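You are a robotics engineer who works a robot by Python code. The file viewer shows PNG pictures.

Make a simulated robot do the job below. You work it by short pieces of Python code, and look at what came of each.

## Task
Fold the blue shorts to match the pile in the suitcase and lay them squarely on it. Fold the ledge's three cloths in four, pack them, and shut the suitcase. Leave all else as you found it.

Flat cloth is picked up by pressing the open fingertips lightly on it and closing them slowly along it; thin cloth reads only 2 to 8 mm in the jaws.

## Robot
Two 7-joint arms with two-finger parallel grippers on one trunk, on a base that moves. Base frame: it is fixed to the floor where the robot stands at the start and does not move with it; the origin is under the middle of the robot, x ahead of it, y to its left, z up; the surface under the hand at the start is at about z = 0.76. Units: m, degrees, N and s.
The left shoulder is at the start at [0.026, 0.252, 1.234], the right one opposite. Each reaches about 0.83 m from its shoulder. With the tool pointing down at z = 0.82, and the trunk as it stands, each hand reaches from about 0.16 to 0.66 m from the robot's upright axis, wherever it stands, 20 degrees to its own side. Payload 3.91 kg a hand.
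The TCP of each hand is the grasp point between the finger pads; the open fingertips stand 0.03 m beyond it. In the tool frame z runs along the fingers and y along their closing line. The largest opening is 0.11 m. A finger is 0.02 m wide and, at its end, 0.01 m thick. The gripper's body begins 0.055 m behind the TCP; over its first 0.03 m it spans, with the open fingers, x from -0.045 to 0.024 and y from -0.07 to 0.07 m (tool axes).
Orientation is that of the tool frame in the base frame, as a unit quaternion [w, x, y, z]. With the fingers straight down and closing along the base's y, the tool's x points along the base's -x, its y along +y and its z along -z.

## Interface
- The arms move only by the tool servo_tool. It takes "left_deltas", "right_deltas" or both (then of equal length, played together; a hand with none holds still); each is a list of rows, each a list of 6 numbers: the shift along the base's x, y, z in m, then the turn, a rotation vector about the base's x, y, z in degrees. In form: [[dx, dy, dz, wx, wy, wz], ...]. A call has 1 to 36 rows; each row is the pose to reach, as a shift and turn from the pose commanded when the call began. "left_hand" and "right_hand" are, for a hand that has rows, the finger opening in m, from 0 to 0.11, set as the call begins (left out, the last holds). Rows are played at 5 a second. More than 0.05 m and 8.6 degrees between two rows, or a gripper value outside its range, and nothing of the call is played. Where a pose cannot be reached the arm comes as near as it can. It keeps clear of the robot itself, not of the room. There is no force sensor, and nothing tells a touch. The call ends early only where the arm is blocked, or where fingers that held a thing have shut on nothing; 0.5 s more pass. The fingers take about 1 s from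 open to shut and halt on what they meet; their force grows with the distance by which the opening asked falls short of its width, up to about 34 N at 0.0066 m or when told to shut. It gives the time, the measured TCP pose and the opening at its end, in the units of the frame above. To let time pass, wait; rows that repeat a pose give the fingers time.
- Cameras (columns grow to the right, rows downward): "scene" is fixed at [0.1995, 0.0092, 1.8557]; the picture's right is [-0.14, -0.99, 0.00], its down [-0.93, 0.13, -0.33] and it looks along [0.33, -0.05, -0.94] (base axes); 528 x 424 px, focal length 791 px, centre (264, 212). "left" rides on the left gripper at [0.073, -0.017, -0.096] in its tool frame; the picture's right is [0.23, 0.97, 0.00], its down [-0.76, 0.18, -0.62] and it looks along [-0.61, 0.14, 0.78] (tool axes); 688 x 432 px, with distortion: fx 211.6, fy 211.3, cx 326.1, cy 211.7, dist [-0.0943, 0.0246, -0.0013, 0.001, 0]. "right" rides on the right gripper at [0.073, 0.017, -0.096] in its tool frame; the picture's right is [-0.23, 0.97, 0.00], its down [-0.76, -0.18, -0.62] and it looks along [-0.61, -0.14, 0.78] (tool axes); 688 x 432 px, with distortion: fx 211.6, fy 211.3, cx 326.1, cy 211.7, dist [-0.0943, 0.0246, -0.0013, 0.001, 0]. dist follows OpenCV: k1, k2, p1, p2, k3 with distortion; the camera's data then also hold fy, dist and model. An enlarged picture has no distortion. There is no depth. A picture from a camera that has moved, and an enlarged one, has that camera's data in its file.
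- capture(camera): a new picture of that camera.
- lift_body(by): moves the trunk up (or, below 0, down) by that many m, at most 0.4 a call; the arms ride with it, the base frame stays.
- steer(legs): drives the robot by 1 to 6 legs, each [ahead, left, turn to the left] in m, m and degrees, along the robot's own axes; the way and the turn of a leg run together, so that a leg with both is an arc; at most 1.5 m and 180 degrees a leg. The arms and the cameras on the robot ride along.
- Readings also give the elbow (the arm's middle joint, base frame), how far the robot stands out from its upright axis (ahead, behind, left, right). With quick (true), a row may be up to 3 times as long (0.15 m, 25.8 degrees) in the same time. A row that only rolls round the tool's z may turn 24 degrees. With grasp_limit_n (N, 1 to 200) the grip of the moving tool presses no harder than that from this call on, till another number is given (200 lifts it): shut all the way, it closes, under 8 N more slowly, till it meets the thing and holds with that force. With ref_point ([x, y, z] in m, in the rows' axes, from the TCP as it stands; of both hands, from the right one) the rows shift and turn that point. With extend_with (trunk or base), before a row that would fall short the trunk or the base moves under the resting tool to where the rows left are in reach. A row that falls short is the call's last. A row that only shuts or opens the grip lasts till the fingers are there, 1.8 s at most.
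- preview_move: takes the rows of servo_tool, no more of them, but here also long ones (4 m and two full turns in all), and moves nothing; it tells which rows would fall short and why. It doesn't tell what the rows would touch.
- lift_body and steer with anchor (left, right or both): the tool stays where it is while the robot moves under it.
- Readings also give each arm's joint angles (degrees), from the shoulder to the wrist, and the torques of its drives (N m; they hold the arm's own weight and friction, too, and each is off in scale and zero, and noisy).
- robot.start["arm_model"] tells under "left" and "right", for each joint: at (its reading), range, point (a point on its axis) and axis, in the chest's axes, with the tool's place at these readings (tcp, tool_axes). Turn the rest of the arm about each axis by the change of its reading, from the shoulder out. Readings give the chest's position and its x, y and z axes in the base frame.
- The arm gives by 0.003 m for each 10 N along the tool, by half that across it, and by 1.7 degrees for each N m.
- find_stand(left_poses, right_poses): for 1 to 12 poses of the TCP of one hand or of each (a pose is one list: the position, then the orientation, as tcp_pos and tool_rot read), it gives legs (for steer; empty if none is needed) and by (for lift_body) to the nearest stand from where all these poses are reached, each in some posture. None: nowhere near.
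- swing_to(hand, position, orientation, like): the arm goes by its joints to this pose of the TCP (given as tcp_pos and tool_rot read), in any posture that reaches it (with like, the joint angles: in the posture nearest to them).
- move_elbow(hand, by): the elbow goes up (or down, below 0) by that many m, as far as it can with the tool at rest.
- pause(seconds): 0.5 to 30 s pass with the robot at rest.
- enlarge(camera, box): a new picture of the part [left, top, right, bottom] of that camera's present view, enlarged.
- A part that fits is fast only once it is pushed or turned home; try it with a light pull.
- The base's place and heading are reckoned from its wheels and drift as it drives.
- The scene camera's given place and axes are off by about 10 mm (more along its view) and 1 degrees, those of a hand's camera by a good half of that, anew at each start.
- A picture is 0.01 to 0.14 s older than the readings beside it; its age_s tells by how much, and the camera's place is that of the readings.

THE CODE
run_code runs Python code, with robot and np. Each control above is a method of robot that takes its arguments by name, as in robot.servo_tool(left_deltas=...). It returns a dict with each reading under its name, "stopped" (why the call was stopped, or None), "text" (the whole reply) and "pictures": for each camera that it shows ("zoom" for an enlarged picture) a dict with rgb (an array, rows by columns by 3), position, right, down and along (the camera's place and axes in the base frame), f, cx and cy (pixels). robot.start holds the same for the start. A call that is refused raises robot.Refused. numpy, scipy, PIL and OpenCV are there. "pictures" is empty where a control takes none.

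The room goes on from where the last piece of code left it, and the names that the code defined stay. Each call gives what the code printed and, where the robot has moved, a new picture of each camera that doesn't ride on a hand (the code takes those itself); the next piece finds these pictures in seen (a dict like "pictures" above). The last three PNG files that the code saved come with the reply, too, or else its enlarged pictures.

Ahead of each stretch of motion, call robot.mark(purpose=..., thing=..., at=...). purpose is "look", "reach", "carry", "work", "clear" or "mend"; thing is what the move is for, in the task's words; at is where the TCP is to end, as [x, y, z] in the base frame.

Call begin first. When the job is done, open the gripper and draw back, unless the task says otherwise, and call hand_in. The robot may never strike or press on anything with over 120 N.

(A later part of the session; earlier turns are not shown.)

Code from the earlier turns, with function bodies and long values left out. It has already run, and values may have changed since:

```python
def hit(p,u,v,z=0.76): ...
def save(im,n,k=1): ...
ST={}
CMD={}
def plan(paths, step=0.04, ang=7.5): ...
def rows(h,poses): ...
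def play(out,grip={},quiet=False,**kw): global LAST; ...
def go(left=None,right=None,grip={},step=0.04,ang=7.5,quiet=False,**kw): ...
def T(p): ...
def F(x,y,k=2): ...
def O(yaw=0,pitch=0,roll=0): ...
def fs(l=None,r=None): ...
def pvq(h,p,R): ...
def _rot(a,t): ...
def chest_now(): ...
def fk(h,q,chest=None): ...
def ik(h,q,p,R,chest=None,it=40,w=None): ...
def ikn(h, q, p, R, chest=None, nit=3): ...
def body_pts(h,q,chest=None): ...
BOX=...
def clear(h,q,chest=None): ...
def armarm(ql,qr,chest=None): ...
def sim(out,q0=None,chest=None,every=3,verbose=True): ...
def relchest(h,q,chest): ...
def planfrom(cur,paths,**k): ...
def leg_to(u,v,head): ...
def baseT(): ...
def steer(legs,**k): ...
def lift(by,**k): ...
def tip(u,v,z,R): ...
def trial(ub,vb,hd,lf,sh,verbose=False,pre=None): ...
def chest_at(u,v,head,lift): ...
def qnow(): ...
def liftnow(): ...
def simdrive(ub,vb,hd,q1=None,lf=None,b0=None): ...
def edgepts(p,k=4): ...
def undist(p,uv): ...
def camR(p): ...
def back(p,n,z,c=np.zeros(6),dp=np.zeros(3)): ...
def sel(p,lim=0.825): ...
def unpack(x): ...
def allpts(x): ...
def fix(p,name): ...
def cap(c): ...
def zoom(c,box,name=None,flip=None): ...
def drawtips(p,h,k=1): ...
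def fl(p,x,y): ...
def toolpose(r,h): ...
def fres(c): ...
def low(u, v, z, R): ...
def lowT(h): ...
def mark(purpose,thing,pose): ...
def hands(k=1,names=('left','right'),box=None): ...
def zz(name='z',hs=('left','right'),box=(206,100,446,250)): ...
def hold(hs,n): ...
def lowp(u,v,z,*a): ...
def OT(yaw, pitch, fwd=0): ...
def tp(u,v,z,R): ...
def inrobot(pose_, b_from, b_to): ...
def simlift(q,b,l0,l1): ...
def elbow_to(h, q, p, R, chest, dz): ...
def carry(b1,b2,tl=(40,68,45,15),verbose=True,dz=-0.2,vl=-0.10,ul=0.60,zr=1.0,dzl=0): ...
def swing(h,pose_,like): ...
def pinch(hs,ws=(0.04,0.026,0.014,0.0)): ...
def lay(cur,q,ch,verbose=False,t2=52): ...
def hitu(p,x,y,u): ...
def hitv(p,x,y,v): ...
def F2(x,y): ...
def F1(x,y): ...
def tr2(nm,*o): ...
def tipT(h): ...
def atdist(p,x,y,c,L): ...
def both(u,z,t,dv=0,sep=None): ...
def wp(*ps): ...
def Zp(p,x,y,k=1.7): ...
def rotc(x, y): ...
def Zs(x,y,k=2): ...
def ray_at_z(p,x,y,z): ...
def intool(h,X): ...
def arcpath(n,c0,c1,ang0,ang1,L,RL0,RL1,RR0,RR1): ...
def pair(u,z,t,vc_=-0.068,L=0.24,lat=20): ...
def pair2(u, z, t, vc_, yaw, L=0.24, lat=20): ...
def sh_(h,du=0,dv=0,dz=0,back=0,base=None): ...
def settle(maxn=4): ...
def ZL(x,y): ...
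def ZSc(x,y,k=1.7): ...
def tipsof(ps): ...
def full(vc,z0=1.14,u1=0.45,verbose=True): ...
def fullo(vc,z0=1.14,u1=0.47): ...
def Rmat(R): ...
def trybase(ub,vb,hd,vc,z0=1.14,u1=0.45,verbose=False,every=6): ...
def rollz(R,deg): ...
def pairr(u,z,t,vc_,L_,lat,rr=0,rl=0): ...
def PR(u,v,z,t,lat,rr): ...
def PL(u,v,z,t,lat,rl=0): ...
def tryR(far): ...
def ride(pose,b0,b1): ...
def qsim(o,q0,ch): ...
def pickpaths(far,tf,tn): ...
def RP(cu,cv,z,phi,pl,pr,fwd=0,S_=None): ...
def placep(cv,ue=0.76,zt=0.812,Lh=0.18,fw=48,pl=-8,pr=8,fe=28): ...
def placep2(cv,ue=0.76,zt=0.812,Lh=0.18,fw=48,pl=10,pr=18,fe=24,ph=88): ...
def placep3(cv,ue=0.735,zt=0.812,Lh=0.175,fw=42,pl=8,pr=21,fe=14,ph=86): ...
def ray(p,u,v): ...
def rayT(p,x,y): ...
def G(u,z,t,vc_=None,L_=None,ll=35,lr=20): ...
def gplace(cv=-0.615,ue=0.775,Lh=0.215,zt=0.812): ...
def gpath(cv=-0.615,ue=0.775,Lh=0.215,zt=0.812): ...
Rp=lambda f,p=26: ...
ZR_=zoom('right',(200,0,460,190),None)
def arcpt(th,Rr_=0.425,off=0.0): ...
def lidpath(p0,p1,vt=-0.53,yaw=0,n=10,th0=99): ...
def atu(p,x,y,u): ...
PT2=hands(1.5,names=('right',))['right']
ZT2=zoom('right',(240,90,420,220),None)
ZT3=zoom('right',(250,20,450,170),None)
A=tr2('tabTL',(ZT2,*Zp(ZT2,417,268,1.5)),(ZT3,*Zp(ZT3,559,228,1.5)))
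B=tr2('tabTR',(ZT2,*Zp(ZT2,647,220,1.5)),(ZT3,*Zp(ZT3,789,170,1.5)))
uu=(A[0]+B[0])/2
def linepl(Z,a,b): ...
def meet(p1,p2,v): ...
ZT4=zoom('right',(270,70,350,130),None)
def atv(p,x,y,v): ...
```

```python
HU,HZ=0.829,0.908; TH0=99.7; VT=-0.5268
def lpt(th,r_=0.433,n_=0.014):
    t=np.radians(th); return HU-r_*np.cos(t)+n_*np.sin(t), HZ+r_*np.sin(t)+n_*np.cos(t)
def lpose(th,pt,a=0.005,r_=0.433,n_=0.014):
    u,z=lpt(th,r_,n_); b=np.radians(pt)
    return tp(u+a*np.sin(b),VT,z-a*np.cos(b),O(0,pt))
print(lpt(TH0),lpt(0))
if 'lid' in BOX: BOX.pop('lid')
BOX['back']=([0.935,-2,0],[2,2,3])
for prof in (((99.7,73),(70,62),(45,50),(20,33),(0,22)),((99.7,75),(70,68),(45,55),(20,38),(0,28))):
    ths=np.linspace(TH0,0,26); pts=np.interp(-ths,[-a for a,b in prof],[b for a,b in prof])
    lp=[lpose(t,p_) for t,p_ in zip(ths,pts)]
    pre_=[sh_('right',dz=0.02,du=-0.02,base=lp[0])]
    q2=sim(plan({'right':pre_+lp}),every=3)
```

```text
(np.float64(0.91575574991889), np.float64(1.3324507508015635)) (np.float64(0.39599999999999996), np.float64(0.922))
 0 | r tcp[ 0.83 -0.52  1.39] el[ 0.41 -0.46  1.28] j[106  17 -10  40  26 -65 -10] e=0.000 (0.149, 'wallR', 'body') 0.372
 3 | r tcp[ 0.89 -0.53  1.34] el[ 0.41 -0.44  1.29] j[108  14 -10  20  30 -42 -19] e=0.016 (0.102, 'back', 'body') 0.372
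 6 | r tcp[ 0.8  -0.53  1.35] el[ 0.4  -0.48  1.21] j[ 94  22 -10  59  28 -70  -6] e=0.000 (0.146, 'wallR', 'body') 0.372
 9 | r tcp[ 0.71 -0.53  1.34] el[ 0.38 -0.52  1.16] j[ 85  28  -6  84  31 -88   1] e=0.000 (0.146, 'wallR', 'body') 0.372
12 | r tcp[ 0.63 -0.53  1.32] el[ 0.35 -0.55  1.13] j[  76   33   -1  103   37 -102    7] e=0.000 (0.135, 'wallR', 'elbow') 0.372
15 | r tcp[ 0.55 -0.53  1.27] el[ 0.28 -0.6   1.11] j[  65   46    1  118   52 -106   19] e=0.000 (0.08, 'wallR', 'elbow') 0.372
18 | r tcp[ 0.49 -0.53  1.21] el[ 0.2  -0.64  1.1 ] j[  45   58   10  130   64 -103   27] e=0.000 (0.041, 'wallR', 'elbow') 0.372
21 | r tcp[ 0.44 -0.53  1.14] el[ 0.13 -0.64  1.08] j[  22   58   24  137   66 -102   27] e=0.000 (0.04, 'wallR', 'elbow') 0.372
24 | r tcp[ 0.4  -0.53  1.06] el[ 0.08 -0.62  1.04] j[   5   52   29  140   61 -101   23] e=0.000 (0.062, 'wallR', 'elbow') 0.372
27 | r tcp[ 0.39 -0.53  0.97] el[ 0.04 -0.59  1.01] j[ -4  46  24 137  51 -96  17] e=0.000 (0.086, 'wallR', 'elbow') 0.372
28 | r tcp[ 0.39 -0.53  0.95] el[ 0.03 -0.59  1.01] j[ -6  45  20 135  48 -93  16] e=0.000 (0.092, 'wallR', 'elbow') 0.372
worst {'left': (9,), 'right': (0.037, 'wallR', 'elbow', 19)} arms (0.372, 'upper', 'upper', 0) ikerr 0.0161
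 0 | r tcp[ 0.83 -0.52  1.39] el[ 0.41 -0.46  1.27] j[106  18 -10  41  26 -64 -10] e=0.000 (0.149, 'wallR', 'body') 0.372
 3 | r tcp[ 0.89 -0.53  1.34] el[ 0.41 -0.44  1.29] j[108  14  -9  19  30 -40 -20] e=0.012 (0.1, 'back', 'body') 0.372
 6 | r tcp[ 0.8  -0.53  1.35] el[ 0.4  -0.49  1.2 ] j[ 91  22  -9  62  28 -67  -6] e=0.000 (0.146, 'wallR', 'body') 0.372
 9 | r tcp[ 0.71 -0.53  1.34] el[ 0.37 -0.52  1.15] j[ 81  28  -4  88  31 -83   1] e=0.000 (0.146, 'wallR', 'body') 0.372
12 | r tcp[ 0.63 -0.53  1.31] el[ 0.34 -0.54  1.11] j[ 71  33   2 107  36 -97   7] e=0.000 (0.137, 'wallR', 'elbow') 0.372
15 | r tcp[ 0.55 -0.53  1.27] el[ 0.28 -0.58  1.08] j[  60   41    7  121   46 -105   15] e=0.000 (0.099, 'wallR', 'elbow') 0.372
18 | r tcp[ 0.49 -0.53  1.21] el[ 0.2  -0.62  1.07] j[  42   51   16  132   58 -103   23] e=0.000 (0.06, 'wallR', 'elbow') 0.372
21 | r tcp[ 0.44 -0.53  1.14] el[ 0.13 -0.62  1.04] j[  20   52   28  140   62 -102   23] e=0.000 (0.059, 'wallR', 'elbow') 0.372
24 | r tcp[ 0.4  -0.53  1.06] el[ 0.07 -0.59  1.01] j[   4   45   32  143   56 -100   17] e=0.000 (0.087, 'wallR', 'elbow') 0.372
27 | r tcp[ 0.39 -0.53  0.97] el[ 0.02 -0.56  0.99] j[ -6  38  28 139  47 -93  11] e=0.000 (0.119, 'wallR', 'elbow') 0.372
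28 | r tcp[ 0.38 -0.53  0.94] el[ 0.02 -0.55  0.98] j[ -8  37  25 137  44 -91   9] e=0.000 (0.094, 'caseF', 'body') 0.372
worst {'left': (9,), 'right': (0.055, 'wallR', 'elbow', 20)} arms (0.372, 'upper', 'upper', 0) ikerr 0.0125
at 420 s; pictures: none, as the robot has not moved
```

```python
g0=lpose(TH0,74)
dp=np.array(g0[0])-np.array(CMD['right'][0]); dr=(g0[1]*CMD['right'][1].inv()).as_rotvec(degrees=True)
r=robot.preview_move(right_deltas=[list(map(float,np.r_[dp*s,dr*s])) for s in (0.5,0.8,1.0)]); print(r['text'][:700])
qa=qnow(); b0=baseT()
for b1 in ((0.11,-0.094,-3),(0.108,-0.094,0),(0.115,-0.09,-2)):
    cur={h:ride(CMD[h],b0,b1) for h in ('left','right')}
    print(b1); simdrive(*b1)
    for prof in (((99.7,74),(70,64),(45,48),(20,28),(0,16)),((99.7,74),(70,66),(45,50),(20,32),(0,22))):
        ths=np.linspace(TH0,0,26); pts=np.interp(-ths,[-a for a,b in prof],[b for a,b in prof])
        lp=[lpose(t,p_) for t,p_ in zip(ths,pts)]
        pre_=[sh_('right',dz=0.02,du=-0.02,base=lp[0])]
        print('   ',qsim(planfrom({'right':cur['right']},{'right':pre_+lp}),qa,chest_at(*b1,0))[1])
```

```text
right hand would fall short: row 3 (row 3: the arm is stretched; short by 0.023 m and 1.0 degrees; no clear posture reaches the last pose from here; it does with the base 0.1 m ahead and 0.0 to the left; with extend_with the robot looks for a place from which the rows are in reach)
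(0.11, -0.094, -3)
drive {'left': (0.065, 'wallL', 'elbow', 0.0), 'right': (0.144, 'back', 'body', 1.0)} {'left': array([0.5221, 0.1953, 0.8681]), 'right': array([ 0.8301, -0.5141,  1.4087])}
    worst {'left': (9,), 'right': (0.027, 'wallR', 'elbow', 18)} arms (0.372, 'upper', 'upper', 0) ikerr 0.0002
    worst {'left': (9,), 'right': (0.034, 'wallR', 'elbow', 18)} arms (0.372, 'upper', 'upper', 0) ikerr 0.0031
(0.108, -0.094, 0)
drive {'left': (0.065, 'wallL', 'elbow', 0.0), 'right': (0.123, 'back', 'body', 1.0)} {'left': array([0.5043, 0.2165, 0.8681]), 'right': array([ 0.8491, -0.4758,  1.4087])}
    worst {'left': (9,), 'right': (0.03, 'wallR', 'elbow', 17)} arms (0.372, 'upper', 'upper', 0) ikerr 0.0006
    worst {'left': (9,), 'right': (0.036, 'wallR', 'elbow', 17)} arms (0.372, 'upper', 'upper', 0) ikerr 0.0089
(0.115, -0.09, -2)
drive {'left': (0.062, 'wallL', 'elbow', 0.9), 'right': (0.131, 'back', 'body', 1.0)} {'left': array([0.5219, 0.2065, 0.8681]), 'right': array([ 0.8423, -0.4975,  1.4087])}
    worst {'left': (9,), 'right': (0.032, 'wallR', 'elbow', 17)} arms (0.372, 'upper', 'upper', 0) ikerr 0.0002
    worst {'left': (9,), 'right': (0.039, 'wallR', 'elbow', 17)} arms (0.372, 'upper', 'upper', 0) ikerr 0.0061
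at 420 s; pictures: scene
```

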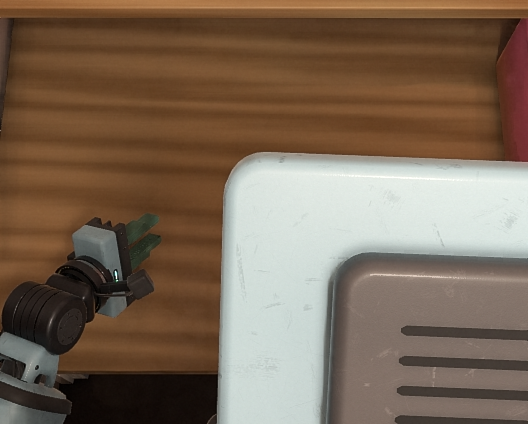

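```python
b1=(0.121,-0.09,-3); simdrive(*b1)
r=steer([leg_to(*b1)])
ZT4=zoom('right',(250,20,450,170),None); save(ZT4['rgb'][::-1,::-1],'zr4',1.5)
pre_=tp(0.878,VT,1.352,O(0,74))
o=plan({'right':[pre_]},step=0.02); q1=sim(o,verbose=False)
r=play(o,grip={'right':0.082},quiet=True)
print(ST['stopped'],tipT('right'),qnow())
ZT5=zoom('right',(240,80,420,220),None); save(ZT5['rgb'][::-1,::-1],'zr5',1.5)
def rowsfrom(ps):
    return [list(map(float,np.r_[np.array(p)-np.array(CMD['right'][0]),(R*CMD['right'][1].inv()).as_rotvec(degrees=True)])) for p,R in ps]
for prof in (((99.7,74),(70,64),(45,46),(20,24),(0,12)),((99.7,74),(70,64),(45,48),(20,28),(0,18))):
    ths=np.linspace(TH0,0,26); pts=np.interp(-ths,[-a for a,b in prof],[b for a,b in prof])
    lp=[lpose(t,p_) for t,p_ in zip(ths,pts)]
    print(qsim(plan({'right':lp}),None,None)[1])
    print(robot.preview_move(right_deltas=rowsfrom(lp))['text'][:500])
```

```text
drive {'left': (0.062, 'wallL', 'elbow', 0.8), 'right': (0.133, 'back', 'body', 1.0)} {'left': array([0.5331, 0.1993, 0.8681]), 'right': array([ 0.8411, -0.5101,  1.4087])}
t=421.9 stop=None base=[0.1053, -0.1072, -10.9] trunk=[-0.487, 0.028] chest=[0.1113, -0.1086, 1.2384]
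  left: tcp=[0.5511, 0.123, 0.8686] q=[0.091, -0.535, 0.714, -0.443] w=0.0205 elbow=[0.1549, 0.3478, 0.9771] j=[-6.9, 37.6, 2.7, 120.1, 53.3, -43.6, 93.8] tq=[3.0, 10.74, 2.95, 6.44, 0.23, 0.63, -0.13]
  right: tcp=[0.7573, -0.6228, 1.4094] q=[0.545, 0.055, 0.835, -0.038] w=0.0849 elbow=[0.3739, -0.519, 1.2762] j=[106.1, 18.6, -10.6, 46.8, 25.5, -72.6, -7.9] tq=[15.87, -1.98, 1.49, 6.55, 0.07, 0.63, 0.1]
baseT [ 0.119  -0.0917 -3.    ]
worst {'left': (9,), 'right': (0.131, 'back', 'body', 2)} arms (0.372, 'upper', 'upper', 0) ikerr 0.0
None [ 0.8792 -0.527   1.3514] {'left': array([ -6.9,  37.7,   2.7, 120.1,  53.3, -43.6,  93.8]), 'right': array([ 94.4,  20.6,  -7.4,  55.9,  27.4, -63.1,  -9. ])}
worst {'left': (9,), 'right': (0.023, 'wallR', 'elbow', 17)} arms (0.372, 'upper', 'upper', 0) ikerr 0.0002
every row is in reach
worst {'left': (9,), 'right': (0.029, 'wallR', 'elbow', 17)} arms (0.372, 'upper', 'upper', 0) ikerr 0.0002
every row is in reach
at 423 s; pictures: scene, zr4.png, zr5.png
```

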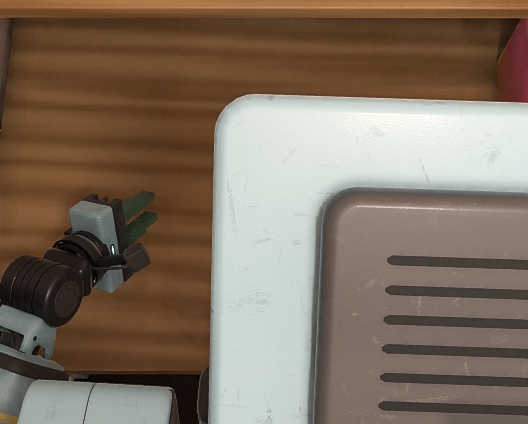

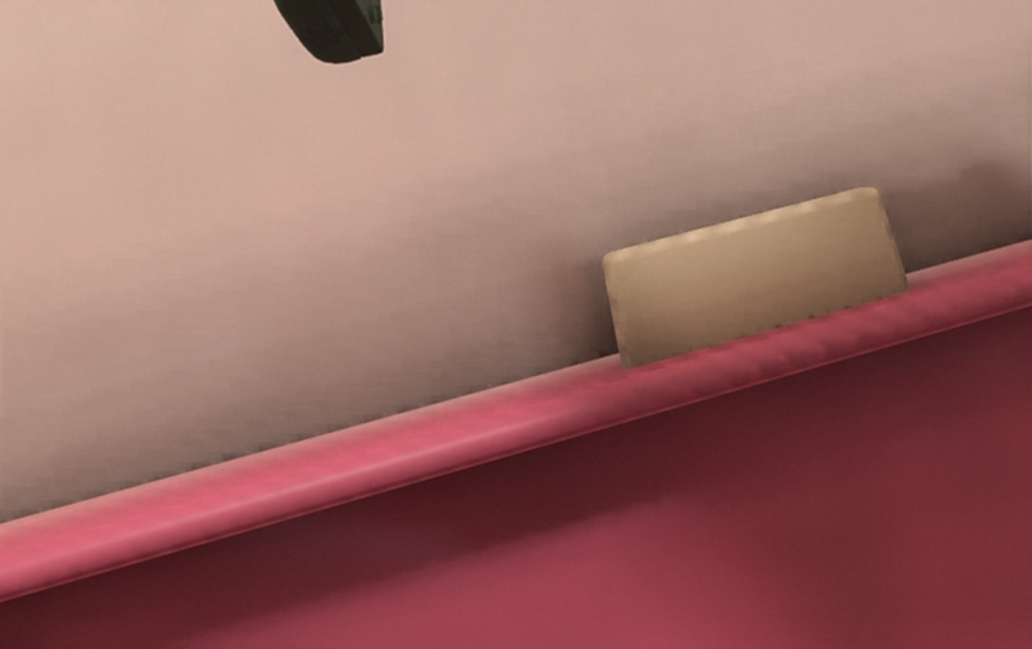

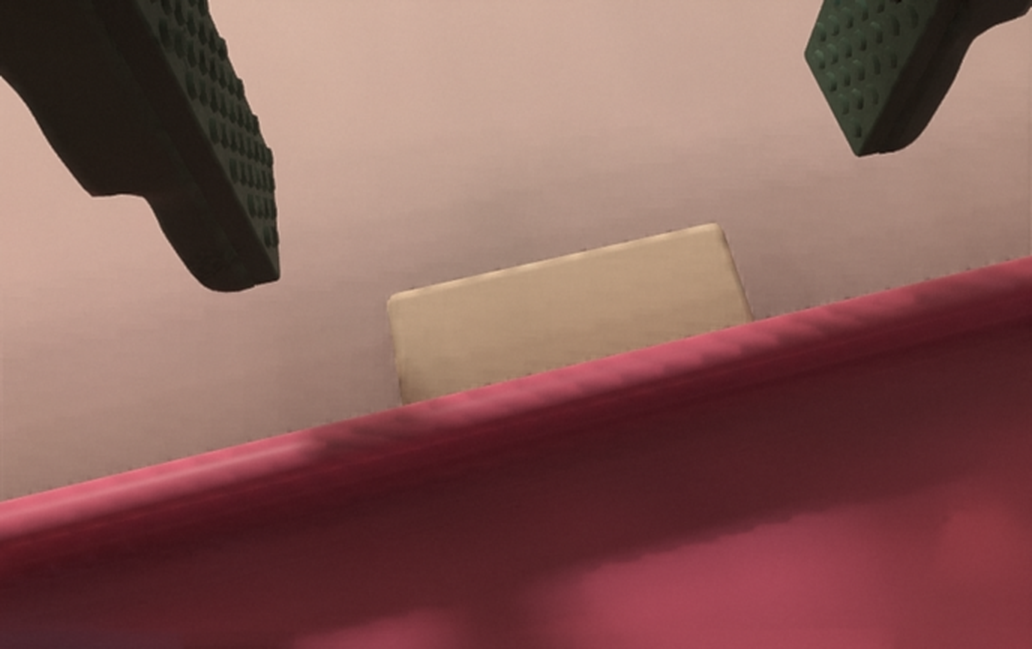

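```python
print(tipT('right') if True else '')
print(baseT() if callable(baseT) else baseT)
```

```text
[ 0.8792 -0.527   1.3514]
[ 0.1192 -0.0917 -3.    ]
at 423 s; pictures: none, as the robot has not moved
```

```python
a=tr2('TL',(ZT4,Zp(ZT4,603,257,1.5)),(ZT5,Zp(ZT5,388,298,1.5))) if False else None
P=hands(1.5,('right',))
print(CMD['right'][0],T(CMD['right'][0]))
print(VT,HU,HZ,TH0,lpt(TH0))
```

```text
[ 0.7687 -0.6385  1.3603] [ 0.8492 -0.5268  1.3603]
-0.5268 0.829 0.908 99.7 (np.float64(0.91575574991889), np.float64(1.3324507508015635))
at 423 s; pictures: hands.png
```

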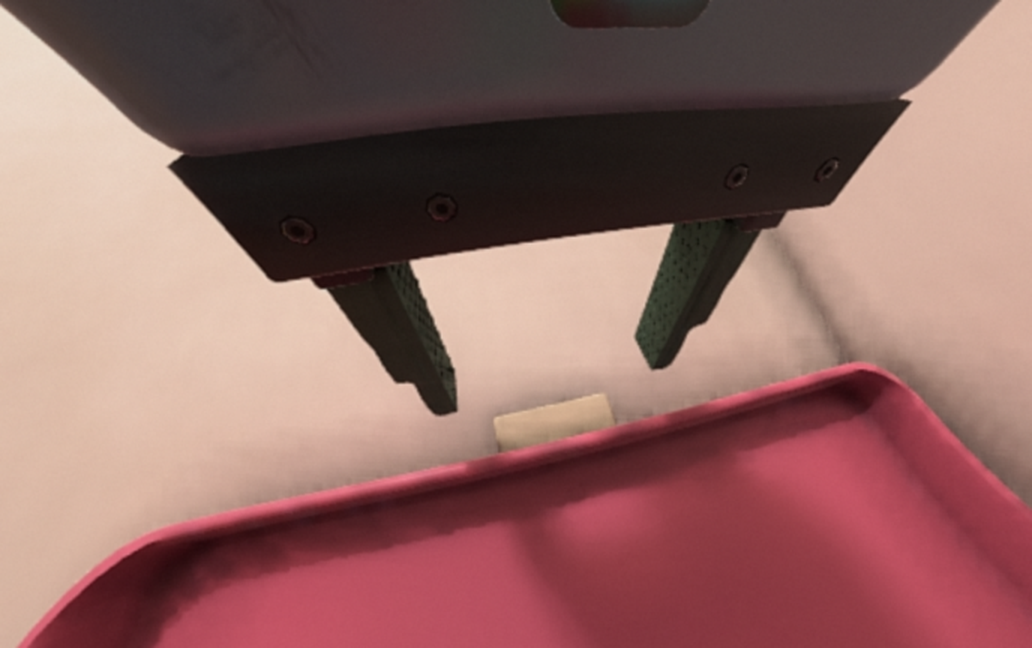

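```python
a=tr2('TL',(ZT4,*Zp(ZT4,603,257,1.5)),(ZT5,*Zp(ZT5,388,298,1.5)))
b=tr2('TR',(ZT4,*Zp(ZT4,874,187,1.5)),(ZT5,*Zp(ZT5,717,223,1.5)))
for px in ((388,298),(717,223)):
    print(atu(ZT5,*Zp(ZT5,*px,1.5),0.913) if True else '')
p=lpose(TH0,74); print(T(p[0]))
print(len(lp))
for q in lp: print(np.round(T(q[0]),3), np.round(q[1].apply([0,0,1]) if hasattr(q[1],'apply') else q[1][:,2],2))
```

```text
TL [ 0.9128 -0.4969  1.341 ] 0.0003
TR [ 0.9122 -0.5556  1.3412] 0.0003
[ 0.913  -0.4966  1.3409]
[ 0.913  -0.5556  1.3413]
[ 0.8917 -0.5268  1.3393]
26
[ 0.892 -0.527  1.339] [ 0.95 -0.13 -0.28]
[ 0.862 -0.527  1.345] [ 0.95 -0.13 -0.3 ]
[ 0.832 -0.527  1.348] [ 0.94 -0.13 -0.32]
[ 0.802 -0.527  1.35 ] [ 0.93 -0.13 -0.34]
[ 0.772 -0.527  1.349] [ 0.92 -0.13 -0.36]
[ 0.743 -0.527  1.346] [ 0.91 -0.13 -0.39]
[ 0.713 -0.527  1.341] [ 0.9  -0.13 -0.41]
[ 0.684 -0.527  1.334] [ 0.89 -0.12 -0.43]
[ 0.656 -0.527  1.326] [ 0.88 -0.12 -0.46]
[ 0.629 -0.527  1.315] [ 0.86 -0.12 -0.5 ]
[ 0.602 -0.527  1.303] [ 0.84 -0.12 -0.54]
[ 0.577 -0.527  1.288] [ 0.81 -0.11 -0.57]
[ 0.553 -0.527  1.272] [ 0.78 -0.11 -0.61]
[ 0.53  -0.527  1.255] [ 0.76 -0.11 -0.65]
[ 0.508 -0.527  1.235] [ 0.73 -0.1  -0.68]
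[ 0.488 -0.527  1.214] [ 0.69 -0.1  -0.72]
[ 0.47  -0.527  1.192] [ 0.65 -0.09 -0.76]
[ 0.454 -0.527  1.169] [ 0.6  -0.08 -0.79]
[ 0.439 -0.527  1.144] [ 0.56 -0.08 -0.83]
[ 0.426 -0.527  1.118] [ 0.51 -0.07 -0.86]
[ 0.415 -0.527  1.091] [ 0.46 -0.06 -0.88]
[ 0.406 -0.527  1.063] [ 0.43 -0.06 -0.9 ]
[ 0.398 -0.527  1.034] [ 0.4  -0.06 -0.91]
[ 0.393 -0.527  1.005] [ 0.37 -0.05 -0.93]
[ 0.389 -0.527  0.976] [ 0.34 -0.05 -0.94]
[ 0.388 -0.527  0.946] [ 0.31 -0.04 -0.95]
at 423 s; pictures: none, as the robot has not moved
```

```python
p=lpose(TH0,74)
mark('reach','suitcase lid',p)
r=go(right=[p],step=0.015)
ZT6=zoom('right',[230,100,410,220],'zt6')
r=pinch(('right',),(0.066,0.0))
P=hands(1.5,('right',))
ZT7=zoom('right',[230,100,410,220],'zt7')
```

```text
t=424.1 stop=None base=[0.1055, -0.1072, -10.9] trunk=[-0.487, 0.028] chest=[0.1126, -0.1085, 1.2383]
  left: tcp=[0.5522, 0.1229, 0.868] q=[0.091, -0.535, 0.714, -0.443] w=0.0205 elbow=[0.1549, 0.3478, 0.9771] j=[-6.9, 37.6, 2.7, 120.1, 53.3, -43.6, 93.8] tq=[3.15, 10.59, 3.34, 6.49, 0.43, 0.61, -0.08]
  right: tcp=[0.813, -0.6447, 1.3388] q=[0.601, 0.055, 0.797, -0.041] w=0.0818 elbow=[0.38, -0.5129, 1.248] j=[101.0, 17.2, -8.2, 36.3, 28.0, -51.0, -15.0] tq=[16.95, -1.63, 1.29, 7.13, 0.24, 0.84, 0.06]
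425.4 [0.066] None
426.5 [0.0598] None
[array([ 0.9189, -0.5264,  1.3221])]
at 427 s; pictures: scene, zt6.png, hands.png, zt7.png
```

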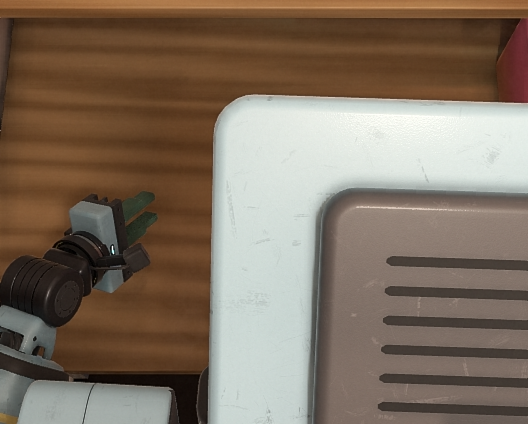

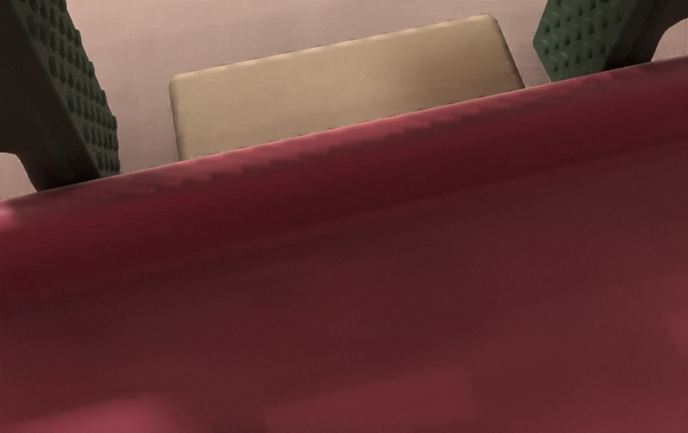

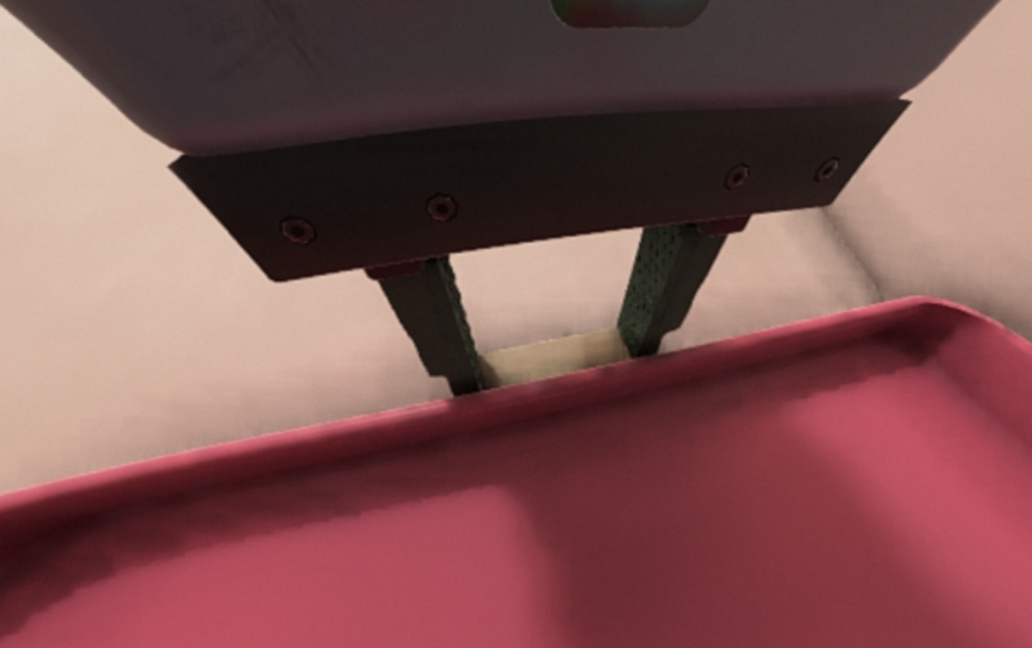

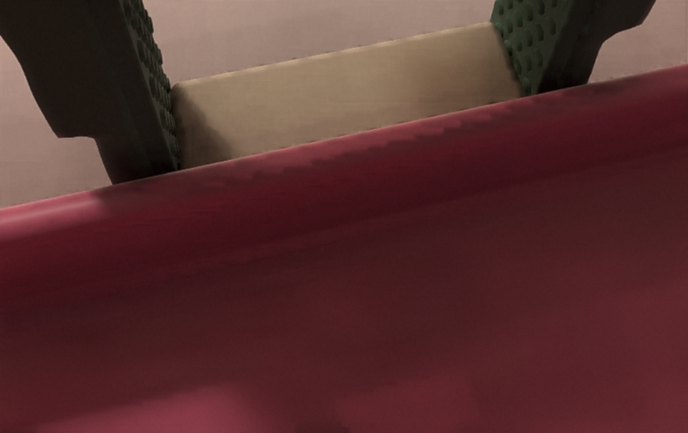

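```python
mark('work','suitcase lid',lp[-1])
r=play({'right':lp[1:14]})
P=hands(1.5,('right',))
ZT8=zoom('right',[230,100,410,220],'zt8')
```

```text
t=429.7 stop=None base=[0.1055, -0.1072, -10.9] trunk=[-0.487, 0.028] chest=[0.1145, -0.1093, 1.2383]
  left: tcp=[0.5538, 0.1224, 0.8675] q=[0.091, -0.535, 0.714, -0.442] w=0.0205 elbow=[0.1549, 0.3478, 0.9771] j=[-6.9, 37.7, 2.7, 120.1, 53.3, -43.6, 93.8] tq=[3.8, 9.88, 3.12, 6.39, 0.28, 0.58, -0.1]
  right: tcp=[0.4568, -0.5937, 1.253] q=[0.423, 0.058, 0.904, -0.028] w=0.0598 elbow=[0.1442, -0.673, 1.1349] j=[52.8, 62.5, 5.5, 126.5, 66.5, -99.1, 28.0] tq=[10.84, 15.33, 6.87, 1.41, -1.08, 0.52, 0.32]
at 430 s; pictures: scene, hands.png, zt8.png
```

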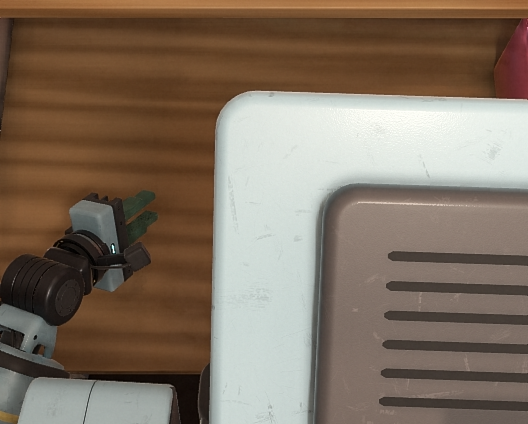

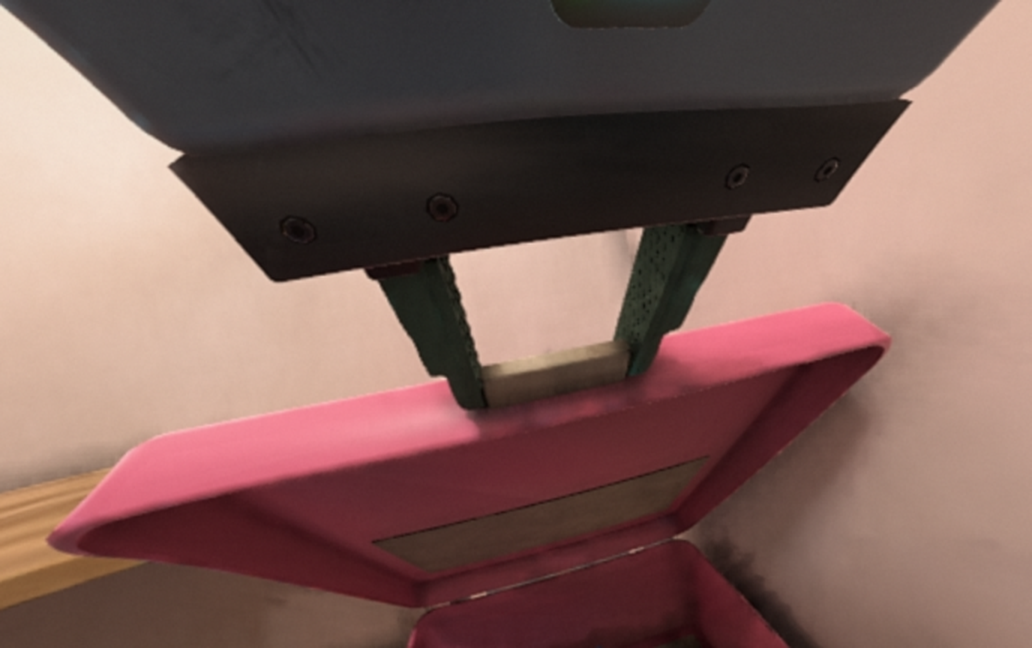

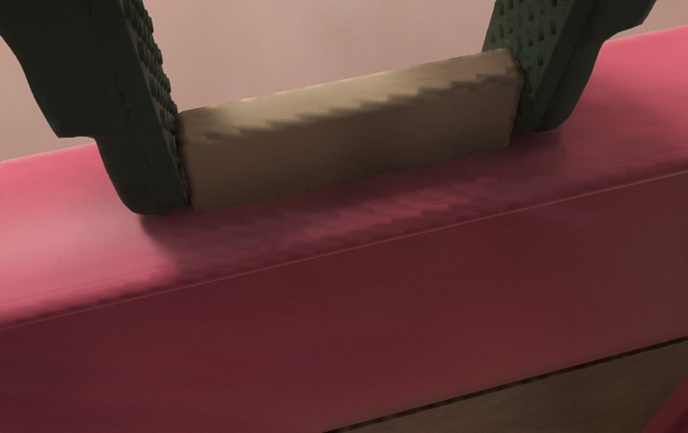

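```python
def corners(Z,pl,pr,wd=0.0595):
    o1,d1=rayT(Z,*Zp(Z,*pl,1.0)); o2,d2=rayT(Z,*Zp(Z,*pr,1.0))
    # find s1,s2 with X1-X2=(0,wd,0)
    A=np.stack([d1,-d2],1); s,res,_,_=np.linalg.lstsq(A,np.array([0,wd,0])-(o1-o2),rcond=None)
    X1=o1+s[0]*d1; X2=o2+s[1]*d2
    return X1,X2
print(ZT8['rgb'].shape)
for nm,pl,pr in (('top front',(181,137),(523,72)),('base front',(190,208),(511,146)),('top back',(177,113),(508,48))):
    X1,X2=corners(ZT8,pl,pr); X=(X1+X2)/2
    print(nm,np.round(X1,4),np.round(X2,4),'r',round(np.hypot(X[0]-HU,X[2]-HZ),4),'ang',round(np.degrees(np.arctan2(X[2]-HZ,HU-X[0])),1))
X1,X2=corners(ZT6,(170,80),(494,15)); print(X1,X2)
print(tipT('right'),T(np.array(ST['right_elbow'])) if 'right_elbow' in ST else [k for k in ST])
q=sim({'right':lp[14:]},every=2)
```

```text
(433, 688, 3)
top front [ 0.546  -0.4959  1.2381] [ 0.5459 -0.5554  1.2375] r 0.4346 ang 49.4
base front [ 0.5541 -0.4945  1.2243] [ 0.5538 -0.5539  1.2232] r 0.4187 ang 48.9
top back [ 0.5502 -0.4956  1.2416] [ 0.5502 -0.5551  1.2416] r 0.4348 ang 50.1
[ 0.9133 -0.497   1.341 ] [ 0.9131 -0.5564  1.3414]
[ 0.5571 -0.5251  1.2338] [ 0.2353 -0.6468  1.1349]
 0 | r tcp[ 0.51 -0.53  1.24] el[ 0.22 -0.65  1.13] j[  45   64   13  130   69 -101   29] e=0.000 (0.03, 'wallR', 'elbow') 0.372
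 2 | r tcp[ 0.47 -0.53  1.19] el[ 0.18 -0.65  1.11] j[  28   64   25  136   73 -103   30] e=0.000 (0.028, 'wallR', 'elbow') 0.372
 4 | r tcp[ 0.44 -0.53  1.14] el[ 0.14 -0.65  1.09] j[  13   62   35  140   74 -104   29] e=0.000 (0.033, 'wallR', 'elbow') 0.372
 6 | r tcp[ 0.42 -0.53  1.09] el[ 0.1  -0.64  1.07] j[   0   59   39  142   71 -103   27] e=0.000 (0.043, 'wallR', 'elbow') 0.372
 8 | r tcp[ 0.4  -0.53  1.03] el[ 0.07 -0.62  1.05] j[  -8   53   37  143   64 -100   22] e=0.000 (0.063, 'wallR', 'elbow') 0.372
10 | r tcp[ 0.39 -0.53  0.98] el[ 0.05 -0.6   1.04] j[-13  49  31 140  56 -96  19] e=0.000 (0.079, 'wallR', 'elbow') 0.372
11 | r tcp[ 0.39 -0.53  0.95] el[ 0.04 -0.6   1.03] j[-14  48  27 138  53 -93  18] e=0.000 (0.084, 'wallR', 'elbow') 0.372
worst {'left': (9,), 'right': (0.028, 'wallR', 'elbow', 1)} arms (0.372, 'upper', 'upper', 0) ikerr 0.0001
at 430 s; pictures: none, as the robot has not moved
```

```python
HU=0.8365
def pprof(th): return np.interp(th,[0,20,45,70,99.7],[18,28,48,64,74])
g=T(CMD['right'][0]); b=np.radians(pprof(99.7*12/25)); gp=(g[0]+0.025*np.sin(b),g[2]-0.025*np.cos(b))
rr=np.hypot(HU-gp[0],gp[1]-HZ); an=np.degrees(np.arctan2(gp[1]-HZ,HU-gp[0])); print(gp,rr,an)
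thn=an-np.degrees(np.arcsin(0.014/rr)); rn=np.sqrt(rr**2-0.014**2); print(thn,rn,np.degrees(b))
ths=np.linspace(thn,14,10)[1:]
lp2=[lpose(t,pprof(t),r_=rn) for t in ths]
q=sim({'right':lp2},every=2)
mark('work','suitcase lid',lpose(0,18,r_=rn))
r=play({'right':lp2})
P=hands(1.5,('right',))
ZT9=zoom('right',[230,100,410,220],'zt9')
```

```text
(np.float64(0.5488390885135656), np.float64(1.2384464611326473)) 0.4381137565430883 48.95971225451478
47.12850408223175 0.4378900132137024 49.82784
 0 | r tcp[ 0.51 -0.53  1.24] el[ 0.22 -0.65  1.13] j[  46   64   12  130   69 -101   29] e=0.000 (0.029, 'wallR', 'elbow') 0.372
 2 | r tcp[ 0.47 -0.53  1.2 ] el[ 0.18 -0.65  1.11] j[  30   65   24  135   73 -103   30] e=0.000 (0.027, 'wallR', 'elbow') 0.372
 4 | r tcp[ 0.44 -0.53  1.15] el[ 0.15 -0.65  1.1 ] j[  15   63   33  139   74 -104   30] e=0.000 (0.031, 'wallR', 'elbow') 0.372
 6 | r tcp[ 0.42 -0.53  1.1 ] el[ 0.11 -0.64  1.08] j[   3   60   38  142   72 -103   28] e=0.000 (0.04, 'wallR', 'elbow') 0.372
 8 | r tcp[ 0.4  -0.53  1.05] el[ 0.08 -0.62  1.06] j[  -6   54   37  143   66 -101   24] e=0.000 (0.057, 'wallR', 'elbow') 0.372
worst {'left': (9,), 'right': (0.027, 'wallR', 'elbow', 1)} arms (0.372, 'upper', 'upper', 0) ikerr 0.0002
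t=432.1 stop=None base=[0.1054, -0.1072, -10.9] trunk=[-0.487, 0.028] chest=[0.1105, -0.1084, 1.2391]
  left: tcp=[0.551, 0.123, 0.8682] q=[0.091, -0.535, 0.714, -0.443] w=0.0205 elbow=[0.1537, 0.3479, 0.978] j=[-7.0, 37.6, 2.6, 119.8, 53.4, -43.5, 93.6] tq=[3.63, 10.54, 3.09, 6.39, 0.24, 0.59, 0.0]
  right: tcp=[0.3254, -0.5764, 1.0554] q=[0.226, 0.063, 0.972, -0.014] w=0.0598 elbow=[-0.01, -0.6299, 1.0619] j=[-7.0, 55.0, 38.4, 142.9, 66.7, -99.7, 23.5] tq=[4.05, 14.48, 3.87, 0.75, -0.59, 0.96, 0.35]
at 433 s; pictures: scene, hands.png, zt9.png
```

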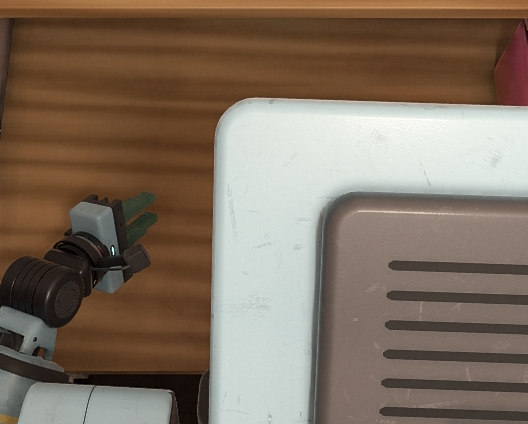

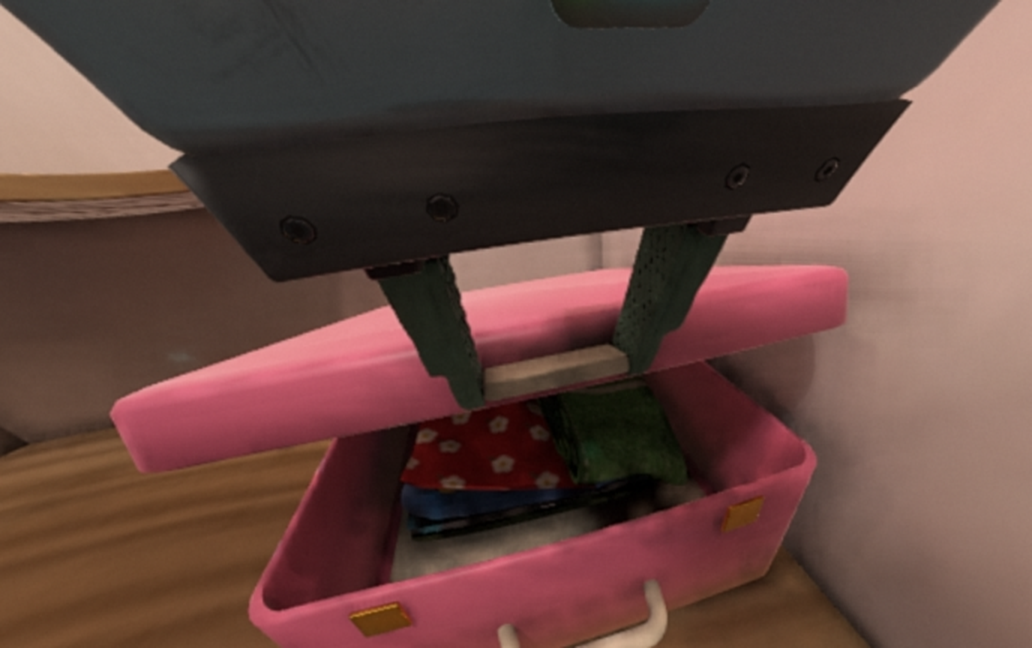

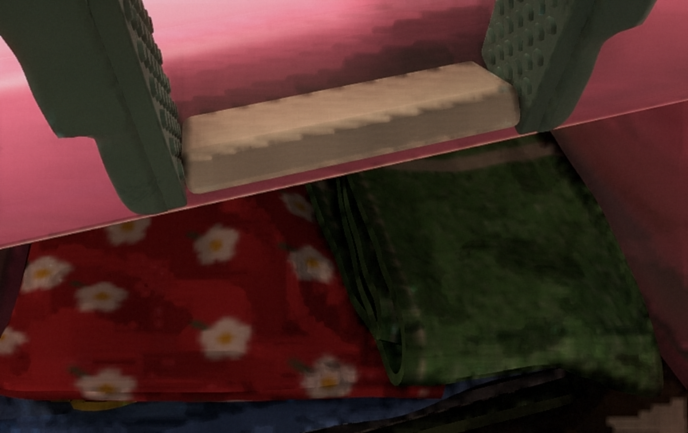

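```python
for nm,pl,pr in (('end lower',(191,193),(518,126)),('end upper',(185,163),(515,97)),('base upper',(186,118),(474,63))):
    X1,X2=corners(ZT9,pl,pr); X=(X1+X2)/2
    print(nm,np.round(X1,4),np.round(X2,4),'r',round(np.hypot(X[0]-HU,X[2]-HZ),4),'ang',round(np.degrees(np.arctan2(X[2]-HZ,HU-X[0])),1))
print(tipT('right'))
pr_=P['right']
for px in ((275,615),(540,553),(800,472)):
    print(np.round(T(hit(pr_,*Zp(pr_,*px,1.5),0.907)),4))
Z=zoom('right',[140,20,480,240],'contents')
```

```text
end lower [ 0.407  -0.4964  1.0254] [ 0.4068 -0.5559  1.0251] r 0.4453 ang 15.3
end upper [ 0.4085 -0.4964  1.0307] [ 0.4083 -0.5559  1.0305] r 0.4453 ang 16.0
base upper [ 0.4284 -0.4966  1.0271] [ 0.4282 -0.5561  1.0268] r 0.4252 ang 16.2
[ 0.4148 -0.5261  1.0285]
[ 0.4088 -0.3549  0.907 ]
[ 0.4073 -0.5051  0.907 ]
[ 0.4079 -0.6891  0.907 ]
at 433 s; pictures: contents.png
```

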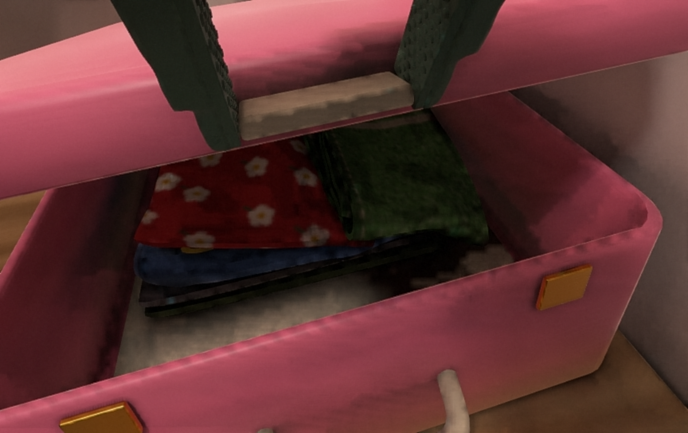

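```python
r=robot.capture(camera='right')
print(r['text'][:900])
ST.update({k:v for k,v in r.items() if k!='pictures'})
print(tipT('right'), T(CMD['right'][0]))
for t in (14,0): 
    p=lpose(t,pprof(t),r_=rn); print(t,T(p[0]+0.03*(p[1].apply([0,0,1]) if hasattr(p[1],'apply') else p[1][:,2])))
```

```text
taken
[ 0.4148 -0.5261  1.0285] [ 0.4044 -0.5268  1.0502]
14 [ 0.4171 -0.5268  1.023 ]
0 [ 0.4002 -0.5268  0.9172]
at 433 s; pictures: none, as the robot has not moved
```

```python
print([k for k in r.keys()])
pc=r['pictures']['right']
cam=np.array(pc['position']); 
Rm=CMD['right'][1]; Rm=Rm.as_matrix() if hasattr(Rm,'as_matrix') else Rm
tcp=cam-Rm@np.array([0.073,0.017,-0.096]); print(T(tcp),T(tcp+0.03*Rm[:,2]))
print(pc['along'],Rm@np.array([-0.61,-0.14,0.78]))
```

```text
['stopped', 'text', 'taken', 'pictures']
[ 0.402  -0.5272  1.0532] [ 0.4146 -0.5272  1.0261]
[ 0.8598 -0.2523 -0.4438] [ 0.8549 -0.26   -0.4491]
at 433 s; pictures: none, as the robot has not moved
```

```python
ths=[10.5,7.2,4.4,2.2,0.8,0.0]
lp3=[lpose(t,pprof(t),r_=rn+0.002*(14-t)/14) for t in ths]
r=play({'right':lp3})
print(tipT('right'))
P=hands(1.5,('right',))
ZT10=zoom('right',[230,100,410,220],'zt10')
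```

```text
t=434.4 stop=None base=[0.1055, -0.1072, -10.9] trunk=[-0.487, 0.028] chest=[0.111, -0.1084, 1.2392]
  left: tcp=[0.5515, 0.123, 0.8687] q=[0.092, -0.534, 0.714, -0.443] w=0.0205 elbow=[0.1551, 0.3479, 0.9779] j=[-7.0, 37.6, 2.6, 119.9, 53.3, -43.5, 93.7] tq=[3.49, 10.13, 2.84, 5.98, 0.31, 0.62, -0.09]
  right: tcp=[0.3105, -0.5739, 0.9505] q=[0.16, 0.063, 0.985, -0.009] w=0.0598 elbow=[-0.0421, -0.6031, 1.043] j=[-15.5, 49.7, 27.1, 138.0, 53.8, -92.0, 18.3] tq=[4.13, 13.31, 4.67, 3.26, -0.69, 1.16, 0.3]
[ 0.3959 -0.5256  0.922 ]
at 434 s; pictures: scene, hands.png, zt10.png
```

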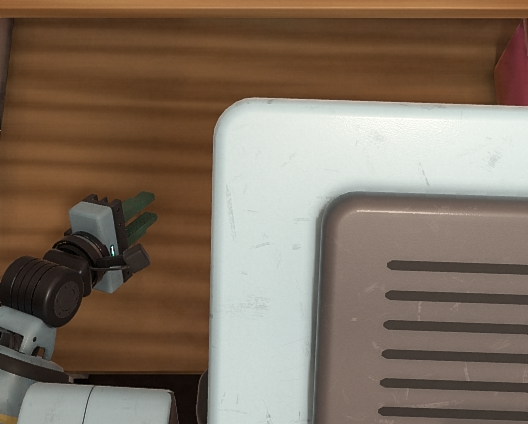

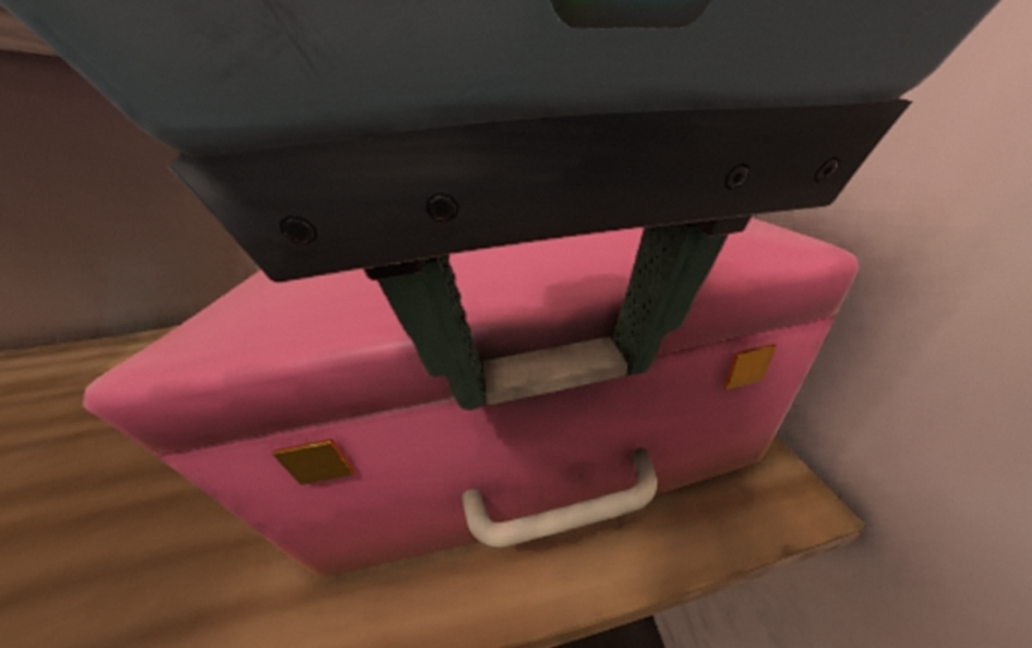

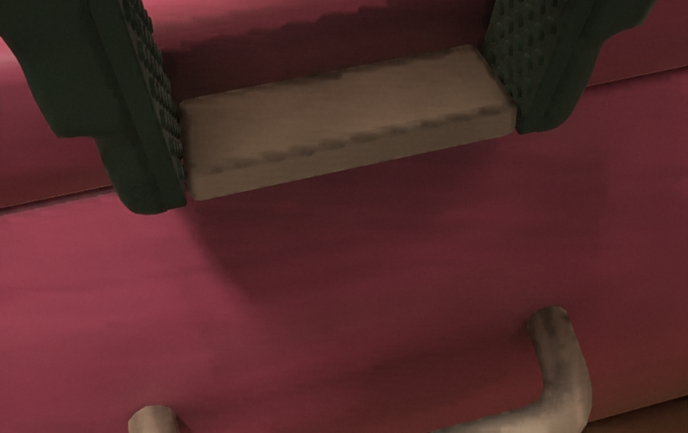

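```python
p1=tp(0.385,VT,0.96,O(0,18)); p2=tp(0.375,VT+0.02,1.04,O(0,18))
o=plan({'right':[p1,p2]},0.035,7.5)
q=sim(o,every=1)
pv=robot.preview_move(right_deltas=rows('right',o['right'])); print(pv['text'][:600])
```

```text
0 | r tcp[ 0.38 -0.53  0.97] el[ 0.04 -0.61  1.05] j[-15  51  30 139  56 -95  20] e=0.000 (0.074, 'wallR', 'elbow') 0.372
 1 | r tcp[ 0.38 -0.53  0.99] el[ 0.04 -0.61  1.05] j[-15  51  34 142  60 -98  21] e=0.000 (0.071, 'wallR', 'elbow') 0.372
 2 | r tcp[ 0.37 -0.52  1.02] el[ 0.06 -0.62  1.06] j[ -13   54   36  143   65 -101   24] e=0.004 (0.06, 'wallR', 'elbow') 0.372
 3 | r tcp[ 0.37 -0.51  1.04] el[ 0.07 -0.64  1.08] j[ -11   58   39  143   72 -103   27] e=0.012 (0.046, 'wallR', 'elbow') 0.372
 4 | r tcp[ 0.37 -0.51  1.07] el[ 0.08 -0.65  1.1 ] j[  -9   63   42  143   79 -105   31] e=0.017 (0.033, 'wallR', 'elbow') 0.372
worst {'left': (9,), 'right': (0.033, 'wallR', 'elbow', 4)} arms (0.372, 'upper', 'upper', 0) ikerr 0.0171
right hand would fall short: row 4, 5 (row 4: joint 4 at its end (1 is at the shoulder); short by 0.026 m and 0.0 degrees; the last pose is in reach with the trunk moved by -0.15 m; with extend_with the robot looks for a place from which the rows are in reach)
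at 434 s; pictures: scene
```

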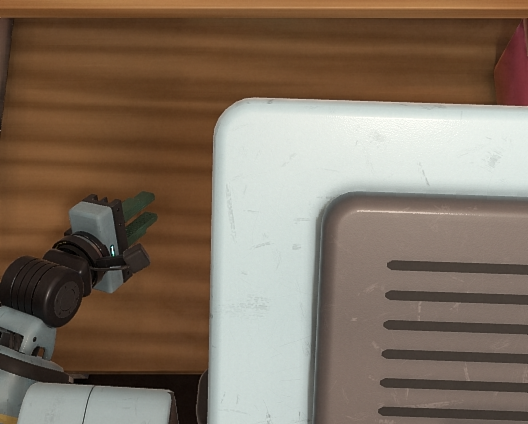

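```python
p1=tp(0.387,VT,0.96,O(0,17)); p2=tp(0.40,VT,1.04,O(0,16))
o=plan({'right':[p1,p2]},0.035,7.5)
q=sim(o,every=1)
pv=robot.preview_move(right_deltas=rows('right',o['right'])); print(pv['text'][:600])
```

```text
0 | r tcp[ 0.38 -0.53  0.97] el[ 0.05 -0.61  1.05] j[-15  51  29 139  57 -95  20] e=0.000 (0.072, 'wallR', 'elbow') 0.372
 1 | r tcp[ 0.38 -0.53  0.99] el[ 0.05 -0.61  1.05] j[-14  52  33 141  61 -99  21] e=0.000 (0.067, 'wallR', 'elbow') 0.372
 2 | r tcp[ 0.38 -0.53  1.02] el[ 0.07 -0.63  1.07] j[ -11   56   34  141   66 -102   24] e=0.000 (0.054, 'wallR', 'elbow') 0.372
 3 | r tcp[ 0.39 -0.53  1.04] el[ 0.08 -0.64  1.09] j[  -9   61   36  141   71 -103   28] e=0.000 (0.039, 'wallR', 'elbow') 0.372
 4 | r tcp[ 0.39 -0.53  1.07] el[ 0.09 -0.65  1.11] j[  -7   66   38  140   77 -103   31] e=0.000 (0.026, 'wallR', 'elbow') 0.372
worst {'left': (9,), 'right': (0.026, 'wallR', 'elbow', 4)} arms (0.372, 'upper', 'upper', 0) ikerr 0.0001
every row is in reach
at 434 s; pictures: scene
```

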